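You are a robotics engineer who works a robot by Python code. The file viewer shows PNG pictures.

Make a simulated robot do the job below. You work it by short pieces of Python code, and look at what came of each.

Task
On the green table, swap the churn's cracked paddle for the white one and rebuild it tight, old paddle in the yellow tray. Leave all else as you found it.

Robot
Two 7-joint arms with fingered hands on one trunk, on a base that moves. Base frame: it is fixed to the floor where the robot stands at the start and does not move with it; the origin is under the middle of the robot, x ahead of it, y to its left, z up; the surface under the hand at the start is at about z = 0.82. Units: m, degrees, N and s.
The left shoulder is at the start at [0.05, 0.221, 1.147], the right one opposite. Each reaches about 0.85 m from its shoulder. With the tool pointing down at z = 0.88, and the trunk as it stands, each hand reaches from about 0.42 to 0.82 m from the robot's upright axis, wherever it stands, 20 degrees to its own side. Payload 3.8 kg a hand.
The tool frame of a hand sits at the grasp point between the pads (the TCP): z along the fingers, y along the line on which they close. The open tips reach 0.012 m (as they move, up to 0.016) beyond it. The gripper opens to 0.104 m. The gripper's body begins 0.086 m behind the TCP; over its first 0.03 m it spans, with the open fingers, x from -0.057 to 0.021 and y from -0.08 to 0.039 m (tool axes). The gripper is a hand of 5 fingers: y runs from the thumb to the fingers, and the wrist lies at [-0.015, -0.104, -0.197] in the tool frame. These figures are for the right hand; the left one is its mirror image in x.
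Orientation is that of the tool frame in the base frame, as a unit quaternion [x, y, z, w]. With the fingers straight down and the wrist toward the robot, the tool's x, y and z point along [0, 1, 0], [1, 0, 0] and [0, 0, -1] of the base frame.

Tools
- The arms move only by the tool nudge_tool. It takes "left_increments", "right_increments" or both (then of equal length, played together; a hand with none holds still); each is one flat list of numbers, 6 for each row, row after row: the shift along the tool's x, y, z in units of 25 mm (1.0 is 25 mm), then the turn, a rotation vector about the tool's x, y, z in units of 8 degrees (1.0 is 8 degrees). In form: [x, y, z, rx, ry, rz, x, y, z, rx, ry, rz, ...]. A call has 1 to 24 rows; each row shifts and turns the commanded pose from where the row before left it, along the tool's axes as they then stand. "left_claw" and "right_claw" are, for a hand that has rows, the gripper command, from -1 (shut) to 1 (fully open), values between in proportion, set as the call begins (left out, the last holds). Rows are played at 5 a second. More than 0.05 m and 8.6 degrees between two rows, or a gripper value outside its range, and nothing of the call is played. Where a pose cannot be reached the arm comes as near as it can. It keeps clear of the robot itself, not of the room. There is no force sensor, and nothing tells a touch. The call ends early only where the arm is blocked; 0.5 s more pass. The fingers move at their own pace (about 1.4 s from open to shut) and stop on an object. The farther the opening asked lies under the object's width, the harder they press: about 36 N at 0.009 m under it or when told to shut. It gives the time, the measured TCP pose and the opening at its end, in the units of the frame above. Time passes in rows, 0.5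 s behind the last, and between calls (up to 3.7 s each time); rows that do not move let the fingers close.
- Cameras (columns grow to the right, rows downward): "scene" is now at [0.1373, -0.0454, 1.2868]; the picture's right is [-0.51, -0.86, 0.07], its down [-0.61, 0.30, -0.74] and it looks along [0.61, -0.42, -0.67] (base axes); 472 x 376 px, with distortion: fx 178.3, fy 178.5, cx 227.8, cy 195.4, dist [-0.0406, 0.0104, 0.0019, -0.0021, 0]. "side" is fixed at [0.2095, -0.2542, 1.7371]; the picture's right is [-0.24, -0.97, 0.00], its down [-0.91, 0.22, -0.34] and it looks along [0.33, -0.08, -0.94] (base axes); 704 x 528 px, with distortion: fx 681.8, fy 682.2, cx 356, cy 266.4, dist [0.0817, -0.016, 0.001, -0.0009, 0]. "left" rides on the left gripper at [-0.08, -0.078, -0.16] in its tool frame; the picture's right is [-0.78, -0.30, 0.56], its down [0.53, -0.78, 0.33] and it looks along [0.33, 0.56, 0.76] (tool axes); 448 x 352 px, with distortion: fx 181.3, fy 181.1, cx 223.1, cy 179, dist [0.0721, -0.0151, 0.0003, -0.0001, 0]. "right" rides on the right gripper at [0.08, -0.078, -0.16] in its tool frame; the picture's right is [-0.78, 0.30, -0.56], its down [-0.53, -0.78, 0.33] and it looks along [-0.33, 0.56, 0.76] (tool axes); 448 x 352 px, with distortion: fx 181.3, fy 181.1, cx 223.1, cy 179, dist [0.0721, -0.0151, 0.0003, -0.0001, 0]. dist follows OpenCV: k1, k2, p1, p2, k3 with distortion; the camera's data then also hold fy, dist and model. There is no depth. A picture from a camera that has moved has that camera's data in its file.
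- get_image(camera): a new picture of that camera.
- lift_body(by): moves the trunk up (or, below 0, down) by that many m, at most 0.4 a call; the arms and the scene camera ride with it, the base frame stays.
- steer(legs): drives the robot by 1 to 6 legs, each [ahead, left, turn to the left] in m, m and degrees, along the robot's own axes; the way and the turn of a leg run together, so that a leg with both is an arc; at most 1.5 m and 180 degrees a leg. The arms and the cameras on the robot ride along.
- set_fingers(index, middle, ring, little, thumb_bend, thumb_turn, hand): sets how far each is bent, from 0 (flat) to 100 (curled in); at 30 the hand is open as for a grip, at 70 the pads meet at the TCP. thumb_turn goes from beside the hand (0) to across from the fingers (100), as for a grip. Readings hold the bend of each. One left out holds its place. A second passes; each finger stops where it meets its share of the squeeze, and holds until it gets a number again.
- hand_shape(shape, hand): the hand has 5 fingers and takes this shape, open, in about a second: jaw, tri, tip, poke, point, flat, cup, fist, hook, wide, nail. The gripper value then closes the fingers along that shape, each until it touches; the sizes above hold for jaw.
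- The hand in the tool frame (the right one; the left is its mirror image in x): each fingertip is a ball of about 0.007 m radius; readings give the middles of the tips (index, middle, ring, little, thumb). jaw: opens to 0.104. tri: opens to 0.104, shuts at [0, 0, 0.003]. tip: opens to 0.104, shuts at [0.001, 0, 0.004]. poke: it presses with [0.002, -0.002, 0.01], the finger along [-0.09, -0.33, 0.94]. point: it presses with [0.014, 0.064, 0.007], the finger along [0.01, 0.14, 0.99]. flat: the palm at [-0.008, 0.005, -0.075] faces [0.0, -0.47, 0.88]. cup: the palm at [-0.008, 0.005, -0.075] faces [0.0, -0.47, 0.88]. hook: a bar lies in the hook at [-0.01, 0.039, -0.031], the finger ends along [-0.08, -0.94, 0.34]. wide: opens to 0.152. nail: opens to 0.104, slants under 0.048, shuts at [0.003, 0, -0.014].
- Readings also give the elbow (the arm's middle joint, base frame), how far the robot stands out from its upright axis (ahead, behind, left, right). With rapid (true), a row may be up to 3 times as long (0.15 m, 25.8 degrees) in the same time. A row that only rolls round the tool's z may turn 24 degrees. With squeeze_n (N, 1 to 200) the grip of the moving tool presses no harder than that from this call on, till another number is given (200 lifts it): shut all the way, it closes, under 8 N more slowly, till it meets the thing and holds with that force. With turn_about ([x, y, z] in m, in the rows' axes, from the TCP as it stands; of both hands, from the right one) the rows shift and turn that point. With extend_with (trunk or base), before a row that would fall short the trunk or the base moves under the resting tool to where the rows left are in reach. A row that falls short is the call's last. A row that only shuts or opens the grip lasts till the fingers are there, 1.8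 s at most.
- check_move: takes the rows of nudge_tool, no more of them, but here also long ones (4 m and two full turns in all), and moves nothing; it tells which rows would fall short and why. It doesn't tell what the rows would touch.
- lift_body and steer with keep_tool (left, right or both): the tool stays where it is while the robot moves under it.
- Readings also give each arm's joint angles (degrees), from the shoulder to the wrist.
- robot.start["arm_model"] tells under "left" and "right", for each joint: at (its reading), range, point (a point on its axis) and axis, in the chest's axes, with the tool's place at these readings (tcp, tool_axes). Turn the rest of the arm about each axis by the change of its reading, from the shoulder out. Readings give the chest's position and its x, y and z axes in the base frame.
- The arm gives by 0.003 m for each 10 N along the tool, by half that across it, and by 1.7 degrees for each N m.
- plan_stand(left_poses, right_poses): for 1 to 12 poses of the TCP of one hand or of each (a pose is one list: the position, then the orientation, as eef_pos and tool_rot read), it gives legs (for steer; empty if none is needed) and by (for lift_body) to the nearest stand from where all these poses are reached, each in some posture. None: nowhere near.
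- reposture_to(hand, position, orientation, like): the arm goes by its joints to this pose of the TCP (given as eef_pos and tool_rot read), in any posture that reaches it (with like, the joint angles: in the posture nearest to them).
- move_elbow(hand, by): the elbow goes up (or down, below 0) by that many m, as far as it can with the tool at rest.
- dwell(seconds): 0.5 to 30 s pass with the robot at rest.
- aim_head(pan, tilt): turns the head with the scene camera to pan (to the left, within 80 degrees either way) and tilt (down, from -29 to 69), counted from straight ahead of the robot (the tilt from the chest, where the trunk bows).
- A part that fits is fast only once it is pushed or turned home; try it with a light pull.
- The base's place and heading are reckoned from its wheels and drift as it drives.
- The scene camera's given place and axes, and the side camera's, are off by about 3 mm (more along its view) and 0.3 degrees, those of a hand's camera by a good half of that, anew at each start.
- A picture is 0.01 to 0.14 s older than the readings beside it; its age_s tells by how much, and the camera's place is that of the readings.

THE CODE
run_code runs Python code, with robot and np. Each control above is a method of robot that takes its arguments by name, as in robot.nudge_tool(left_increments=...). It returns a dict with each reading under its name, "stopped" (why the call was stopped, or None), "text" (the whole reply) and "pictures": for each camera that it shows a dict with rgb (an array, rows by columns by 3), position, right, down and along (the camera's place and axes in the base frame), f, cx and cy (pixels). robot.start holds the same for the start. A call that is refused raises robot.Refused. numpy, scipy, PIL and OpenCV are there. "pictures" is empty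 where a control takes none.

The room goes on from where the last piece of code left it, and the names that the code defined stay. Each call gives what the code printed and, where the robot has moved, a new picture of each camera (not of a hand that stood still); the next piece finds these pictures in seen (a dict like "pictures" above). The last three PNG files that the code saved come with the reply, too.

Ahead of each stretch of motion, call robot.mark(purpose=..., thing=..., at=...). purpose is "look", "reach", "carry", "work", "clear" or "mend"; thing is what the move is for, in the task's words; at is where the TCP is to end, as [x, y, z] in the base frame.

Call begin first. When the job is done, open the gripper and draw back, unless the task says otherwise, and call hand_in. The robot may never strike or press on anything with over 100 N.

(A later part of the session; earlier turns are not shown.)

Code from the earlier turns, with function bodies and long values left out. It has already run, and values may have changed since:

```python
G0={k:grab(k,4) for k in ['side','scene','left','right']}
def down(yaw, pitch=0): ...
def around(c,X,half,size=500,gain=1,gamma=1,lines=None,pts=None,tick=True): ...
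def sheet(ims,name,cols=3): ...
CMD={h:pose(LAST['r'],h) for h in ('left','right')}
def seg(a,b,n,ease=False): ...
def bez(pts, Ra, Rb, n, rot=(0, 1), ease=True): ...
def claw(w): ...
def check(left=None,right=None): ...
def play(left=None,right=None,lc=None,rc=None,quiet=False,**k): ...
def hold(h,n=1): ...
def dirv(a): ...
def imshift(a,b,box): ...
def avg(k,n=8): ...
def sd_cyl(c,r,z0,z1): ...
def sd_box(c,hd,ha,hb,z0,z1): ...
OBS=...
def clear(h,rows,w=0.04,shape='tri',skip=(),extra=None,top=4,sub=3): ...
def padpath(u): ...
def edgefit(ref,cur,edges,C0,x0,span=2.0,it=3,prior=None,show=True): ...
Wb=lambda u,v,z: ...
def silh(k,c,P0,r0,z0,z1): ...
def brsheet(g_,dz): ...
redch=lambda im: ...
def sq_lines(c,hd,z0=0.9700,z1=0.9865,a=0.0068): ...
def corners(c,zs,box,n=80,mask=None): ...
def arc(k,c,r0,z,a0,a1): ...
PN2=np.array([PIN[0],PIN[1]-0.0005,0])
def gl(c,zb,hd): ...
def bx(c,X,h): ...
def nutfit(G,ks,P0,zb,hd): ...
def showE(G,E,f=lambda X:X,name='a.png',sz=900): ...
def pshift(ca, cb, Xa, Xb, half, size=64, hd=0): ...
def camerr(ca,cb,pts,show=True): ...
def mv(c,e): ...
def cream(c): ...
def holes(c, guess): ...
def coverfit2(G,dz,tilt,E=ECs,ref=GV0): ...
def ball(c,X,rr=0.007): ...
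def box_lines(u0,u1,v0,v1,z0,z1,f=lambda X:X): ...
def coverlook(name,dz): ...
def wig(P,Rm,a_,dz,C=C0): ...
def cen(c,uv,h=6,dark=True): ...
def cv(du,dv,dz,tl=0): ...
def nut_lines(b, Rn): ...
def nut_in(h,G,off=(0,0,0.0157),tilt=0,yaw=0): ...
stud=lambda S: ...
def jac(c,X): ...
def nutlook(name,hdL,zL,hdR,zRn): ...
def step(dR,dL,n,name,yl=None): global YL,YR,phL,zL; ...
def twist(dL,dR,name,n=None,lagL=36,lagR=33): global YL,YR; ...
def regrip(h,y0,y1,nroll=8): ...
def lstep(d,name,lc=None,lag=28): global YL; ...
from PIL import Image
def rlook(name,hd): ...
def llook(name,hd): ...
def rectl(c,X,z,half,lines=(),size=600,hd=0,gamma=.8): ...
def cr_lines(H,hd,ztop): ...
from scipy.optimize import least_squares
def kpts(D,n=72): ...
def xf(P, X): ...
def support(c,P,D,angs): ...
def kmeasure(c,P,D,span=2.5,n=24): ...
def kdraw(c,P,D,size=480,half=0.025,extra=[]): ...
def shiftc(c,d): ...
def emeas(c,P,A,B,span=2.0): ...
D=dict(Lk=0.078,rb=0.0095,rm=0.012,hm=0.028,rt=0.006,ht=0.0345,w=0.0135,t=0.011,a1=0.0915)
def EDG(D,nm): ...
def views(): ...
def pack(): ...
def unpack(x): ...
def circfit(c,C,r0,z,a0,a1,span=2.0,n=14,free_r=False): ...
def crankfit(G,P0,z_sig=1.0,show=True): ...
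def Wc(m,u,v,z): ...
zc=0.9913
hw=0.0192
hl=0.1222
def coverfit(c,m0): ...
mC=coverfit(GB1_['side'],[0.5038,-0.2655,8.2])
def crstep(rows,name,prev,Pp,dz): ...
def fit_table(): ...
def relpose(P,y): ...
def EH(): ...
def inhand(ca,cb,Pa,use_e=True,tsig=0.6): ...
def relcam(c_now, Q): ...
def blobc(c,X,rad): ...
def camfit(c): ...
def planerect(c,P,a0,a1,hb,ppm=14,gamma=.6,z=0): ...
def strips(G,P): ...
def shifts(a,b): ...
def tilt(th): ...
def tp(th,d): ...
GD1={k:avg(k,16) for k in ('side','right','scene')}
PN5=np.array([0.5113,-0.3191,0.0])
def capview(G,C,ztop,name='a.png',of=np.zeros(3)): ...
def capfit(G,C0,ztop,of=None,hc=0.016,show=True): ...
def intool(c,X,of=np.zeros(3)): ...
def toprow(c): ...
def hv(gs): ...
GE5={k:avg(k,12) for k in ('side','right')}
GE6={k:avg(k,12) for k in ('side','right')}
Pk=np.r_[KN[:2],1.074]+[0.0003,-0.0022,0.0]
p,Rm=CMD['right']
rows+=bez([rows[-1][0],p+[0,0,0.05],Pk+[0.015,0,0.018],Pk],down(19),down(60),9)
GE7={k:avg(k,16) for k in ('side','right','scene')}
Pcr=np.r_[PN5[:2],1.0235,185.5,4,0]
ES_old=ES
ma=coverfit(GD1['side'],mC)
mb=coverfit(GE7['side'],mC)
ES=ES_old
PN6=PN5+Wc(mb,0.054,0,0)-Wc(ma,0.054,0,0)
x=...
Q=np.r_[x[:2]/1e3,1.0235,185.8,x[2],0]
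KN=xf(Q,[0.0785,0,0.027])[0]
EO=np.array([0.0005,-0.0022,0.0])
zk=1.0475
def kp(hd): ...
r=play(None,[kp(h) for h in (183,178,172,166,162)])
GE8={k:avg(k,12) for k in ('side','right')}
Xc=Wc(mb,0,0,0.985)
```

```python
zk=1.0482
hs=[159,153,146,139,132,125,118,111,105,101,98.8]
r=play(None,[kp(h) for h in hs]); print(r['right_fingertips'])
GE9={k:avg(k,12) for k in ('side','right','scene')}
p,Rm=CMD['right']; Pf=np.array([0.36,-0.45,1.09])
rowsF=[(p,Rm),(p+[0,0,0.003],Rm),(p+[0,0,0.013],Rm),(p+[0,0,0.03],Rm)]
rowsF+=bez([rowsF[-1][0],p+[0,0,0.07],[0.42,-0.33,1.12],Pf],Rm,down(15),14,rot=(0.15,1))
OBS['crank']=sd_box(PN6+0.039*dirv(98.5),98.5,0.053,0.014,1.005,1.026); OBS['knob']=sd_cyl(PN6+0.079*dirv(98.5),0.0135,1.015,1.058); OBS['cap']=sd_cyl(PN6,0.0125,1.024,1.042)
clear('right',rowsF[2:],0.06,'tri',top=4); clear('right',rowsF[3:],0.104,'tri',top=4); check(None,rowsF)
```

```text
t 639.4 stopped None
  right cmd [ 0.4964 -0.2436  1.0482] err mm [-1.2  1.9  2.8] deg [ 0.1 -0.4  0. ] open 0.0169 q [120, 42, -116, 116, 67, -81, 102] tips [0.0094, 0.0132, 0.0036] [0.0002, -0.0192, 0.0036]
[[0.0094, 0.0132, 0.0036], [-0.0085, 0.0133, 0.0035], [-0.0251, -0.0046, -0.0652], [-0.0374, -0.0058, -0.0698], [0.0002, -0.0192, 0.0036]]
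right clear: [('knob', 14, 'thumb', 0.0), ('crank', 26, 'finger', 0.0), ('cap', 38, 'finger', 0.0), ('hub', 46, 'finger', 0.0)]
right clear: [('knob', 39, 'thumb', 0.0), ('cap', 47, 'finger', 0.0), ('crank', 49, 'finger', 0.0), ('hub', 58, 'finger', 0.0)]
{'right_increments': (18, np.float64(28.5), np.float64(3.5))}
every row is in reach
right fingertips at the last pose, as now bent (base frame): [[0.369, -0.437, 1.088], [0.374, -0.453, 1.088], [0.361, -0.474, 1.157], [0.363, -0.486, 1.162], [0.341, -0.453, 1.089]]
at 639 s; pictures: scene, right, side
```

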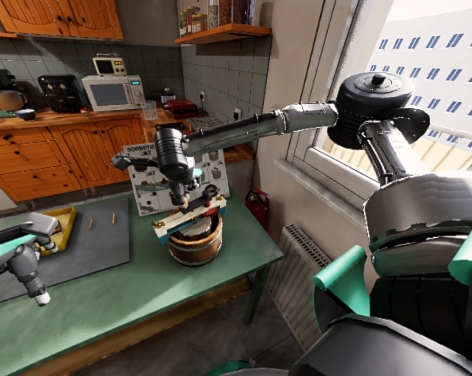

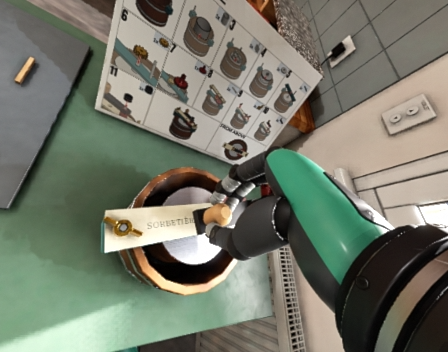

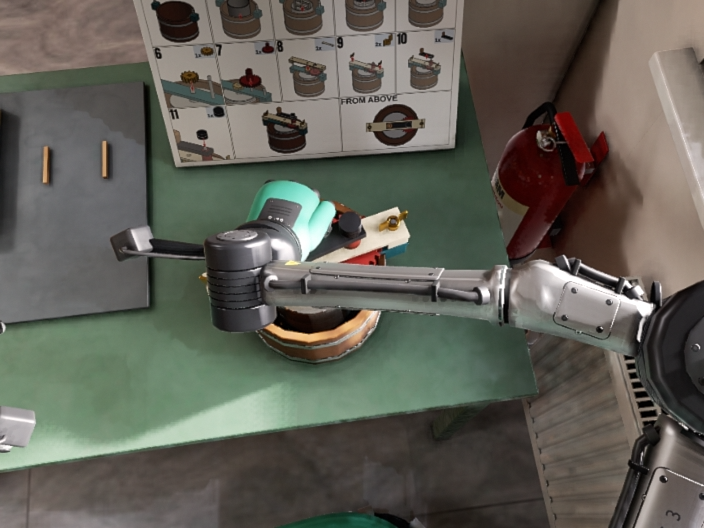

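```python
import linecache,re
ks=sorted([k for k in linecache.cache if re.fullmatch(r'code\d+',k)],key=lambda s:int(s[4:]))
print(len(ks),ks[:3],ks[-2:])
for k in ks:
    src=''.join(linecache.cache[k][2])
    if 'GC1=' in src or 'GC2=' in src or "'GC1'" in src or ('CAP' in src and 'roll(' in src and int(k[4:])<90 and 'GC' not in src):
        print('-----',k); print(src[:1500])
```

```text
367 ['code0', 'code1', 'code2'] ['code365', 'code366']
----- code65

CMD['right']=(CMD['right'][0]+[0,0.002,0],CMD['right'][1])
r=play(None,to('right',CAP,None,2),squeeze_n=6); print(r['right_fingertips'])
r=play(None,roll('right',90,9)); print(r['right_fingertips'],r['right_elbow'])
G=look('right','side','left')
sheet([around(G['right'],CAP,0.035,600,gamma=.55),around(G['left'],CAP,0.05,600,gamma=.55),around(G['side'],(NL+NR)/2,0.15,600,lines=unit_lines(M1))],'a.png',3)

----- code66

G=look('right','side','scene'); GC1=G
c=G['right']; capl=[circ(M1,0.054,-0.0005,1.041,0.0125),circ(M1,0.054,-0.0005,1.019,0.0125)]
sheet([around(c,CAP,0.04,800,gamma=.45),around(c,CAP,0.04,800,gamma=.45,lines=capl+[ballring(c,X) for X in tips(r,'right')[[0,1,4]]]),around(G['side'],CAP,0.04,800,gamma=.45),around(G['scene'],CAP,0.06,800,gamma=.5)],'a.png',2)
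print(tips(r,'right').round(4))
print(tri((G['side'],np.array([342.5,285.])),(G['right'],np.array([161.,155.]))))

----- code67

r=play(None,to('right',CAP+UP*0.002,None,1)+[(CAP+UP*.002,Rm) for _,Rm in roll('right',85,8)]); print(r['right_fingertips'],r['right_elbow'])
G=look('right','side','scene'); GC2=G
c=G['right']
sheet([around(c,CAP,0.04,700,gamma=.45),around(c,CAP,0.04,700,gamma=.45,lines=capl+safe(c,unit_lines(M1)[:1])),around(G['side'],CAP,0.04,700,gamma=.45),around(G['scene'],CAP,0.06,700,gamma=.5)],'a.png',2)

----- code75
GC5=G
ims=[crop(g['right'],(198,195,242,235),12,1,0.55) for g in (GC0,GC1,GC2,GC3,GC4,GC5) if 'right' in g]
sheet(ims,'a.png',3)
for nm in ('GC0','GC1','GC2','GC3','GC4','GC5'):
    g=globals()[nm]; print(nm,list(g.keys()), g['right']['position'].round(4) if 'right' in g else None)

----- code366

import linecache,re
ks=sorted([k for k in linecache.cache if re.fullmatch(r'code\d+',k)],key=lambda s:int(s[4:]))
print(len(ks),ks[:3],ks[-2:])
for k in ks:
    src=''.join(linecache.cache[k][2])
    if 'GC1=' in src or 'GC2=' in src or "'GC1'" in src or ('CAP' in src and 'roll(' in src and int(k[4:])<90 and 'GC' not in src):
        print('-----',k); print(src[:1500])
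at 639 s; pictures: none, as the robot has not moved
```

```python
robot.mark(purpose='clear',thing='churn',at=Pf.tolist())
r=play(None,rowsF,rc=1)
GF={k:avg(k,12) for k in ('side','scene','right','left')}
Xc=Wc(mb,0,0,0.98)
sheet([around(G0['side'],Xc,0.15,900,gamma=.7),around(GF['side'],Xc,0.15,900,gamma=.7)],'a.png',2)
sheet([around(G0['scene'],Xc,0.16,640,gamma=.7),around(GF['scene'],Xc,0.16,640,gamma=.7),around(GF['left'],np.array([0.81,0.217,0.84]),0.14,640,gamma=.7)],'b.png',3)
Image.fromarray(np.hstack([G0['side']['rgb'],GF['side']['rgb']])).save('c.png')
print(r['left_opening'],r['right_opening'])
```

```text
t 645.4 stopped None
  right cmd [ 0.36 -0.45  1.09] err mm [-0.8  1.7  1.4] deg [ 0.  -0.3  0.2] open 0.1033 q [131, 111, -110, 135, 85, -74, 11] tips [0.0086, 0.0582, 0.003] [0.0, -0.0585, 0.0022]
0.0985 0.1033
at 645 s; pictures: scene, right, side, a.png, b.png, c.png
```

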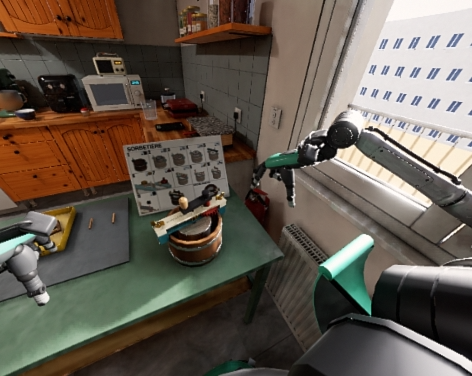

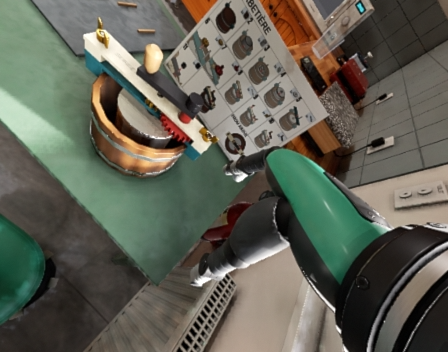

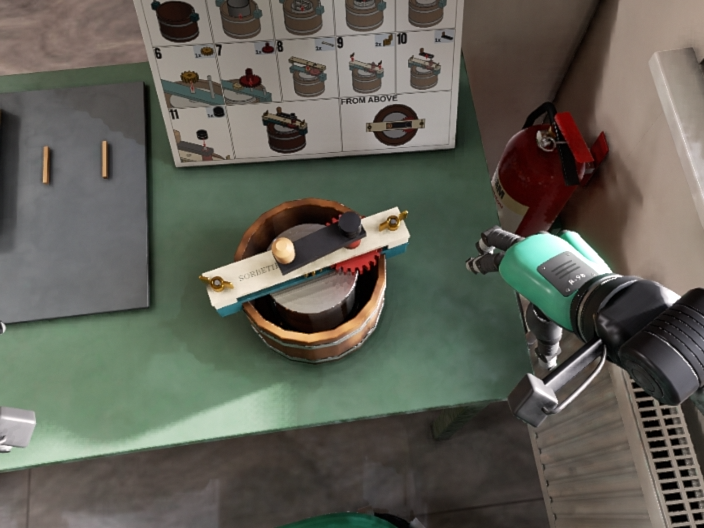

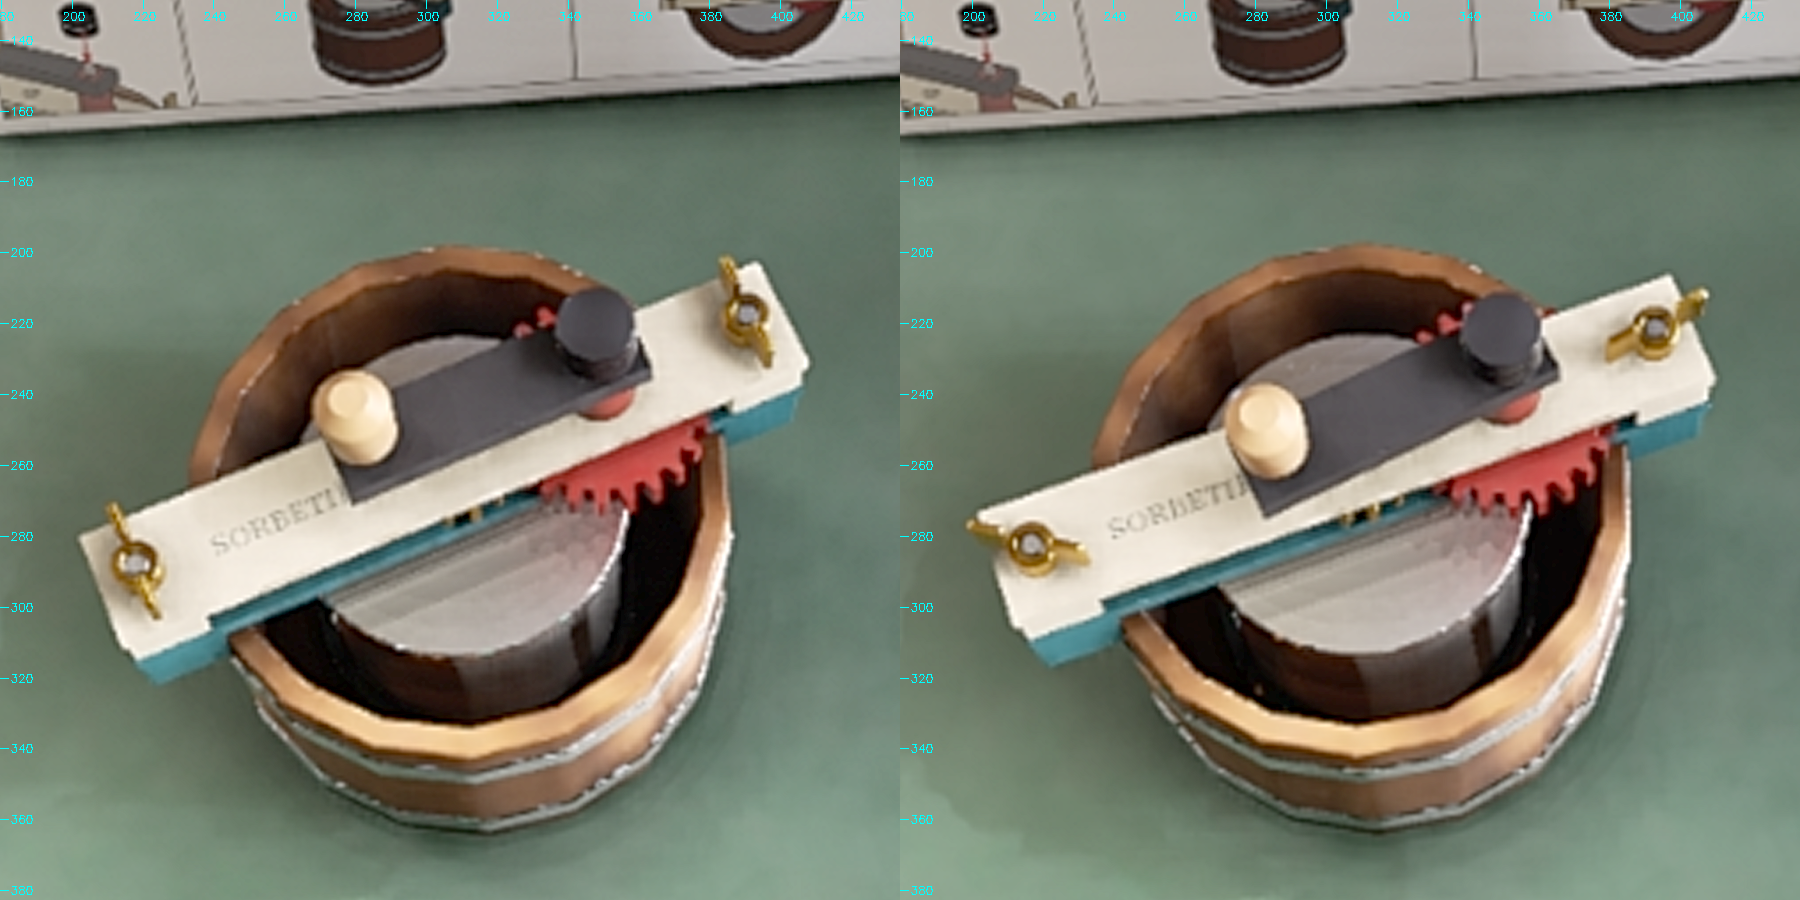

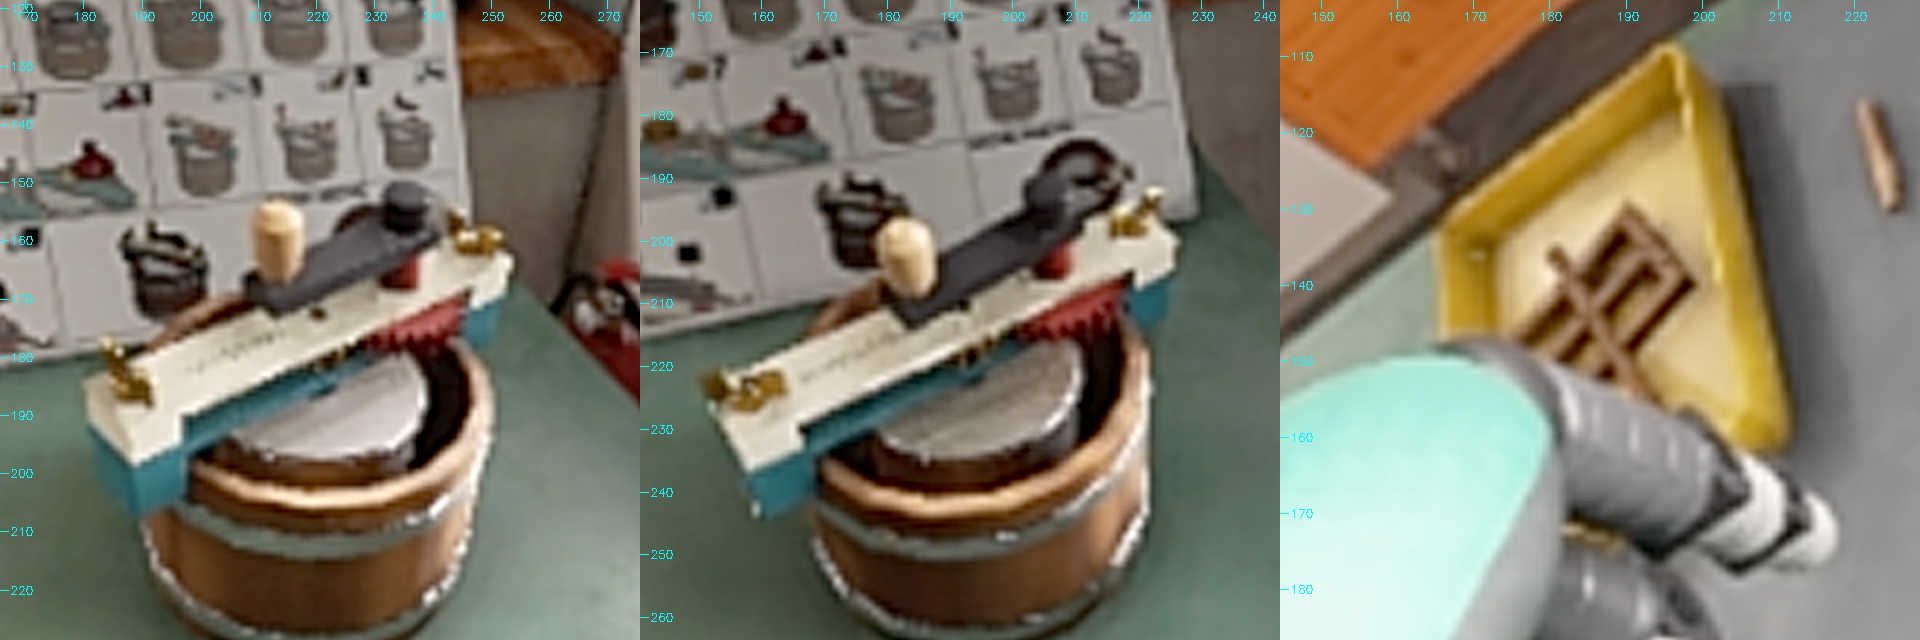

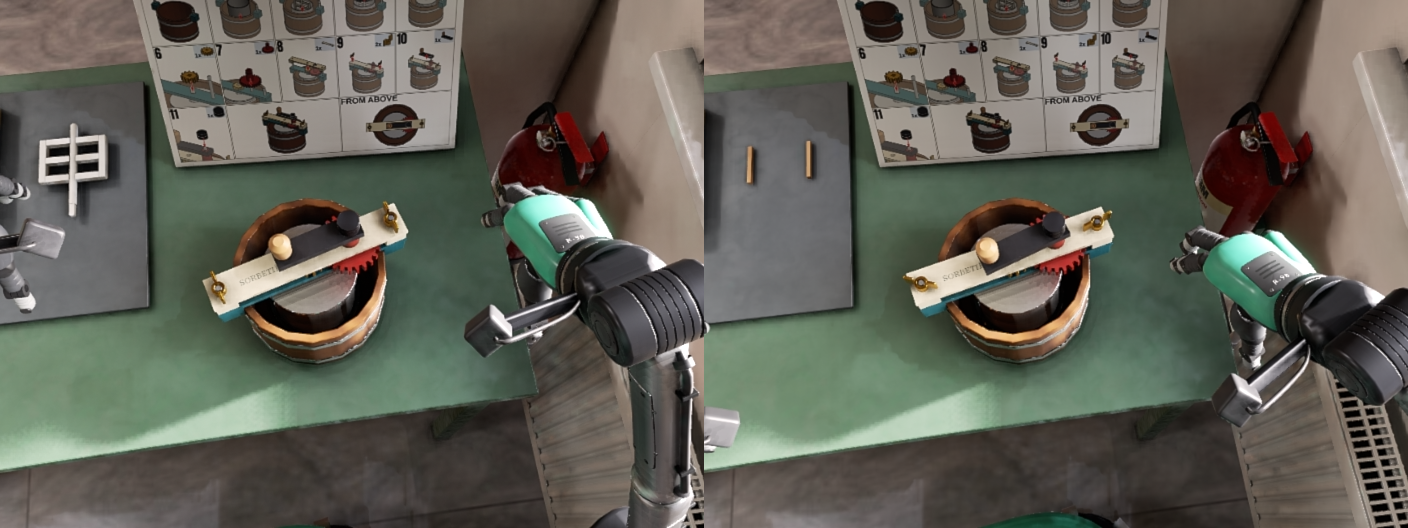

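```python
for nm,g in (('start',G0),('now',GF)):
    m=coverfit(g['side'],[0.501,-0.2654,10.1] if nm=='start' else mb)
    ax_=Wc(m,0.054,0,0)
    b=circfit(g['side'],ax_,0.0128,0.9913,150,235); t=circfit(g['side'],ax_,0.0122,1.0415,-80,60,span=2.5)
    print(nm,'axis',ax_[:2].round(4),'hub base',b,'cap top',t,'cap height vs model mm',round((t[0][0]-ax_[0])/0.43*1e3,1))
ims=[around(g['side'],np.r_[c_[:2],1.02],0.035,600,gamma=.55) for g,c_ in ((G0,PN2),(GF,PN6))]
ims.append(around(GF['right'],np.r_[PN6[:2],1.02],0.05,600,gamma=.6))
ims+=[around(GE6['right'],np.array([0.81,0.217,0.84]),0.14,600,gamma=.7) if False else around(GE5['right'],np.array([0.81,0.217,0.84]),0.16,600,gamma=.7),around(GF['left'],np.array([0.81,0.217,0.84]),0.2,600,gamma=.7),around(GF['right'],Wc(mb,0,0,0.98),0.14,600,gamma=.7)]
sheet(ims,'a.png',3)
```

```text
cover [ 0.501  -0.2659 10.2623] [ 0.63  0.46  0.03  0.31 -0.28 -0.48 -0.61]
start axis [ 0.5106 -0.319 ] hub base (array([ 0.51011, -0.3187 ]), np.float64(0.0128), np.float64(0.04)) cap top (array([ 0.51116, -0.31852]), np.float64(0.0122), np.float64(0.22)) cap height vs model mm 1.2
cover [ 0.502  -0.2658  7.0255] [ 0.61  0.53  0.01  0.33 -0.3  -0.51 -0.62]
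now axis [ 0.5086 -0.3194] hub base (array([ 0.50815, -0.31922]), np.float64(0.0128), np.float64(0.05)) cap top (array([ 0.50934, -0.31846]), np.float64(0.0122), np.float64(0.49)) cap height vs model mm 1.7
at 645 s; pictures: a.png
```

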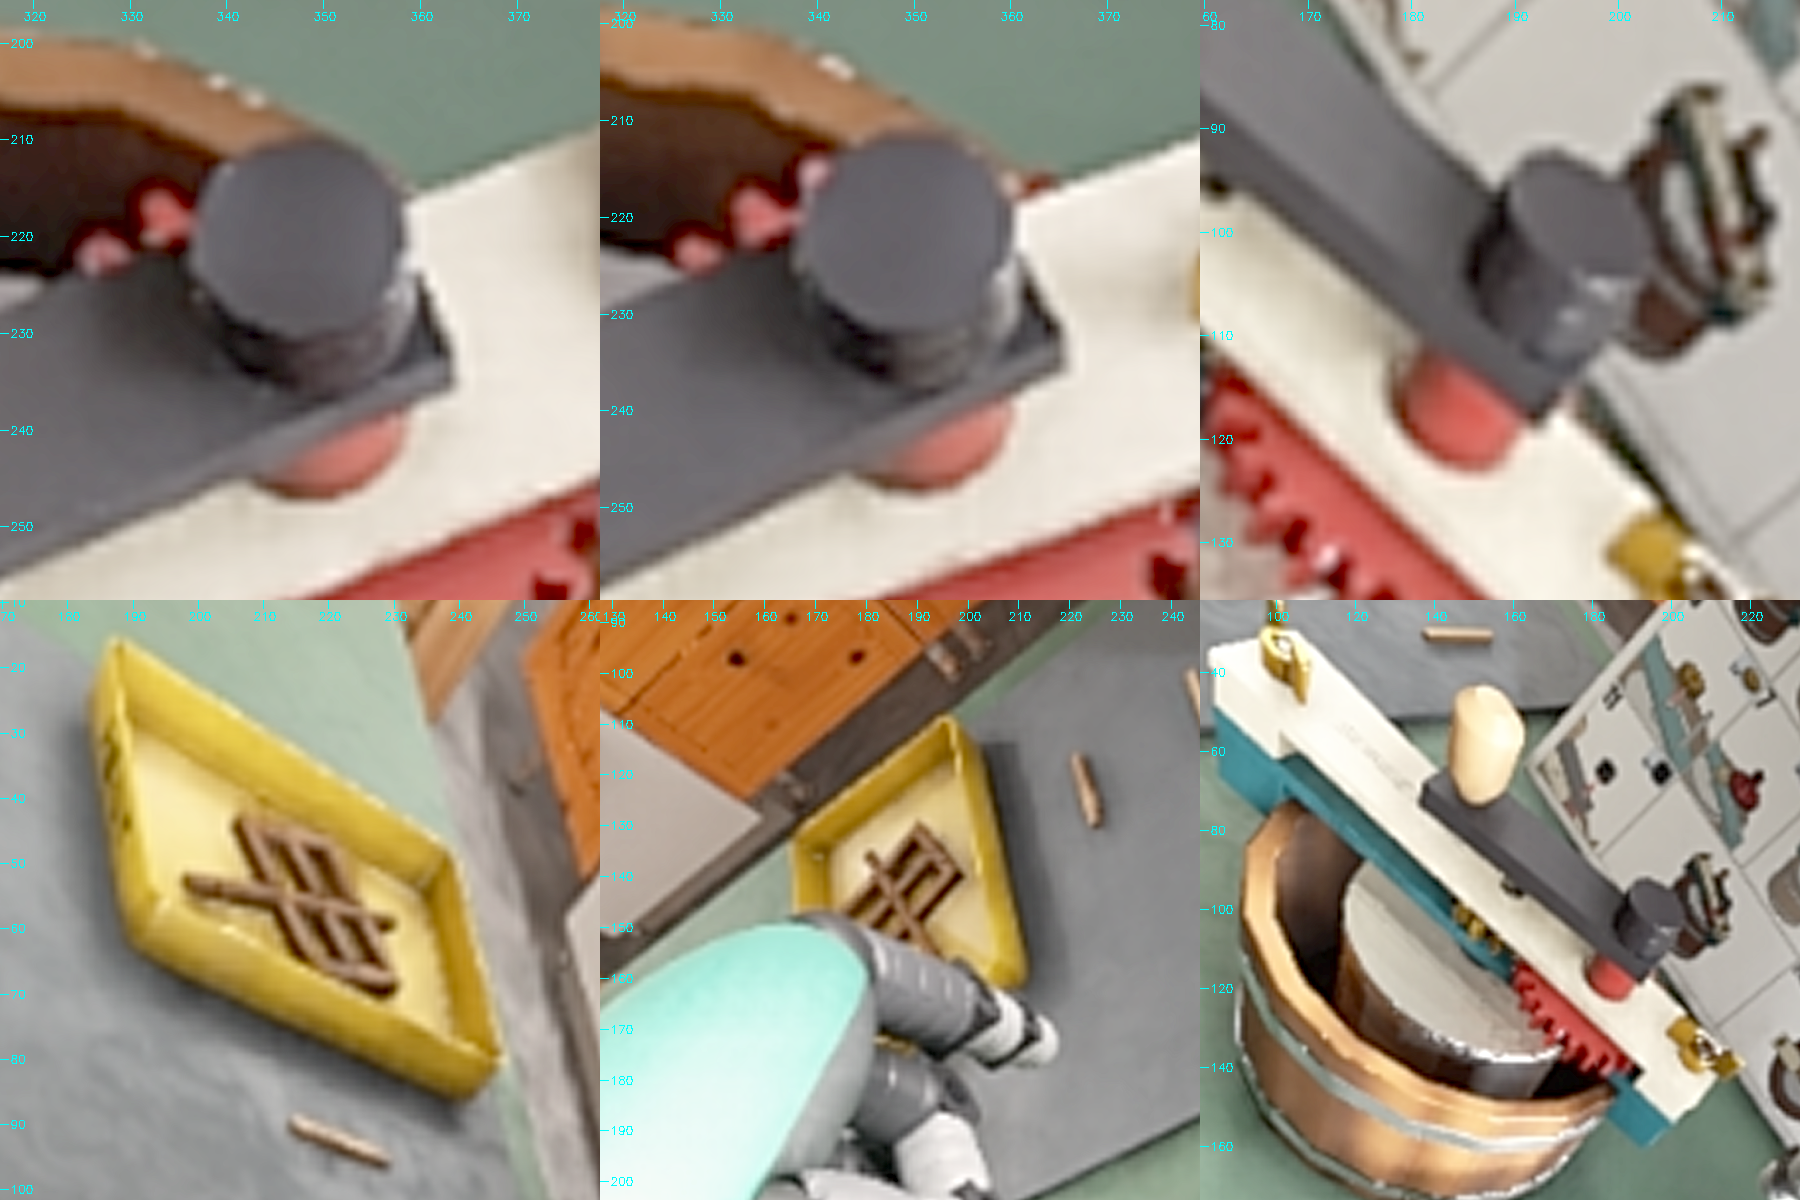

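Request:
hand_in()

```text
Handed in.
```

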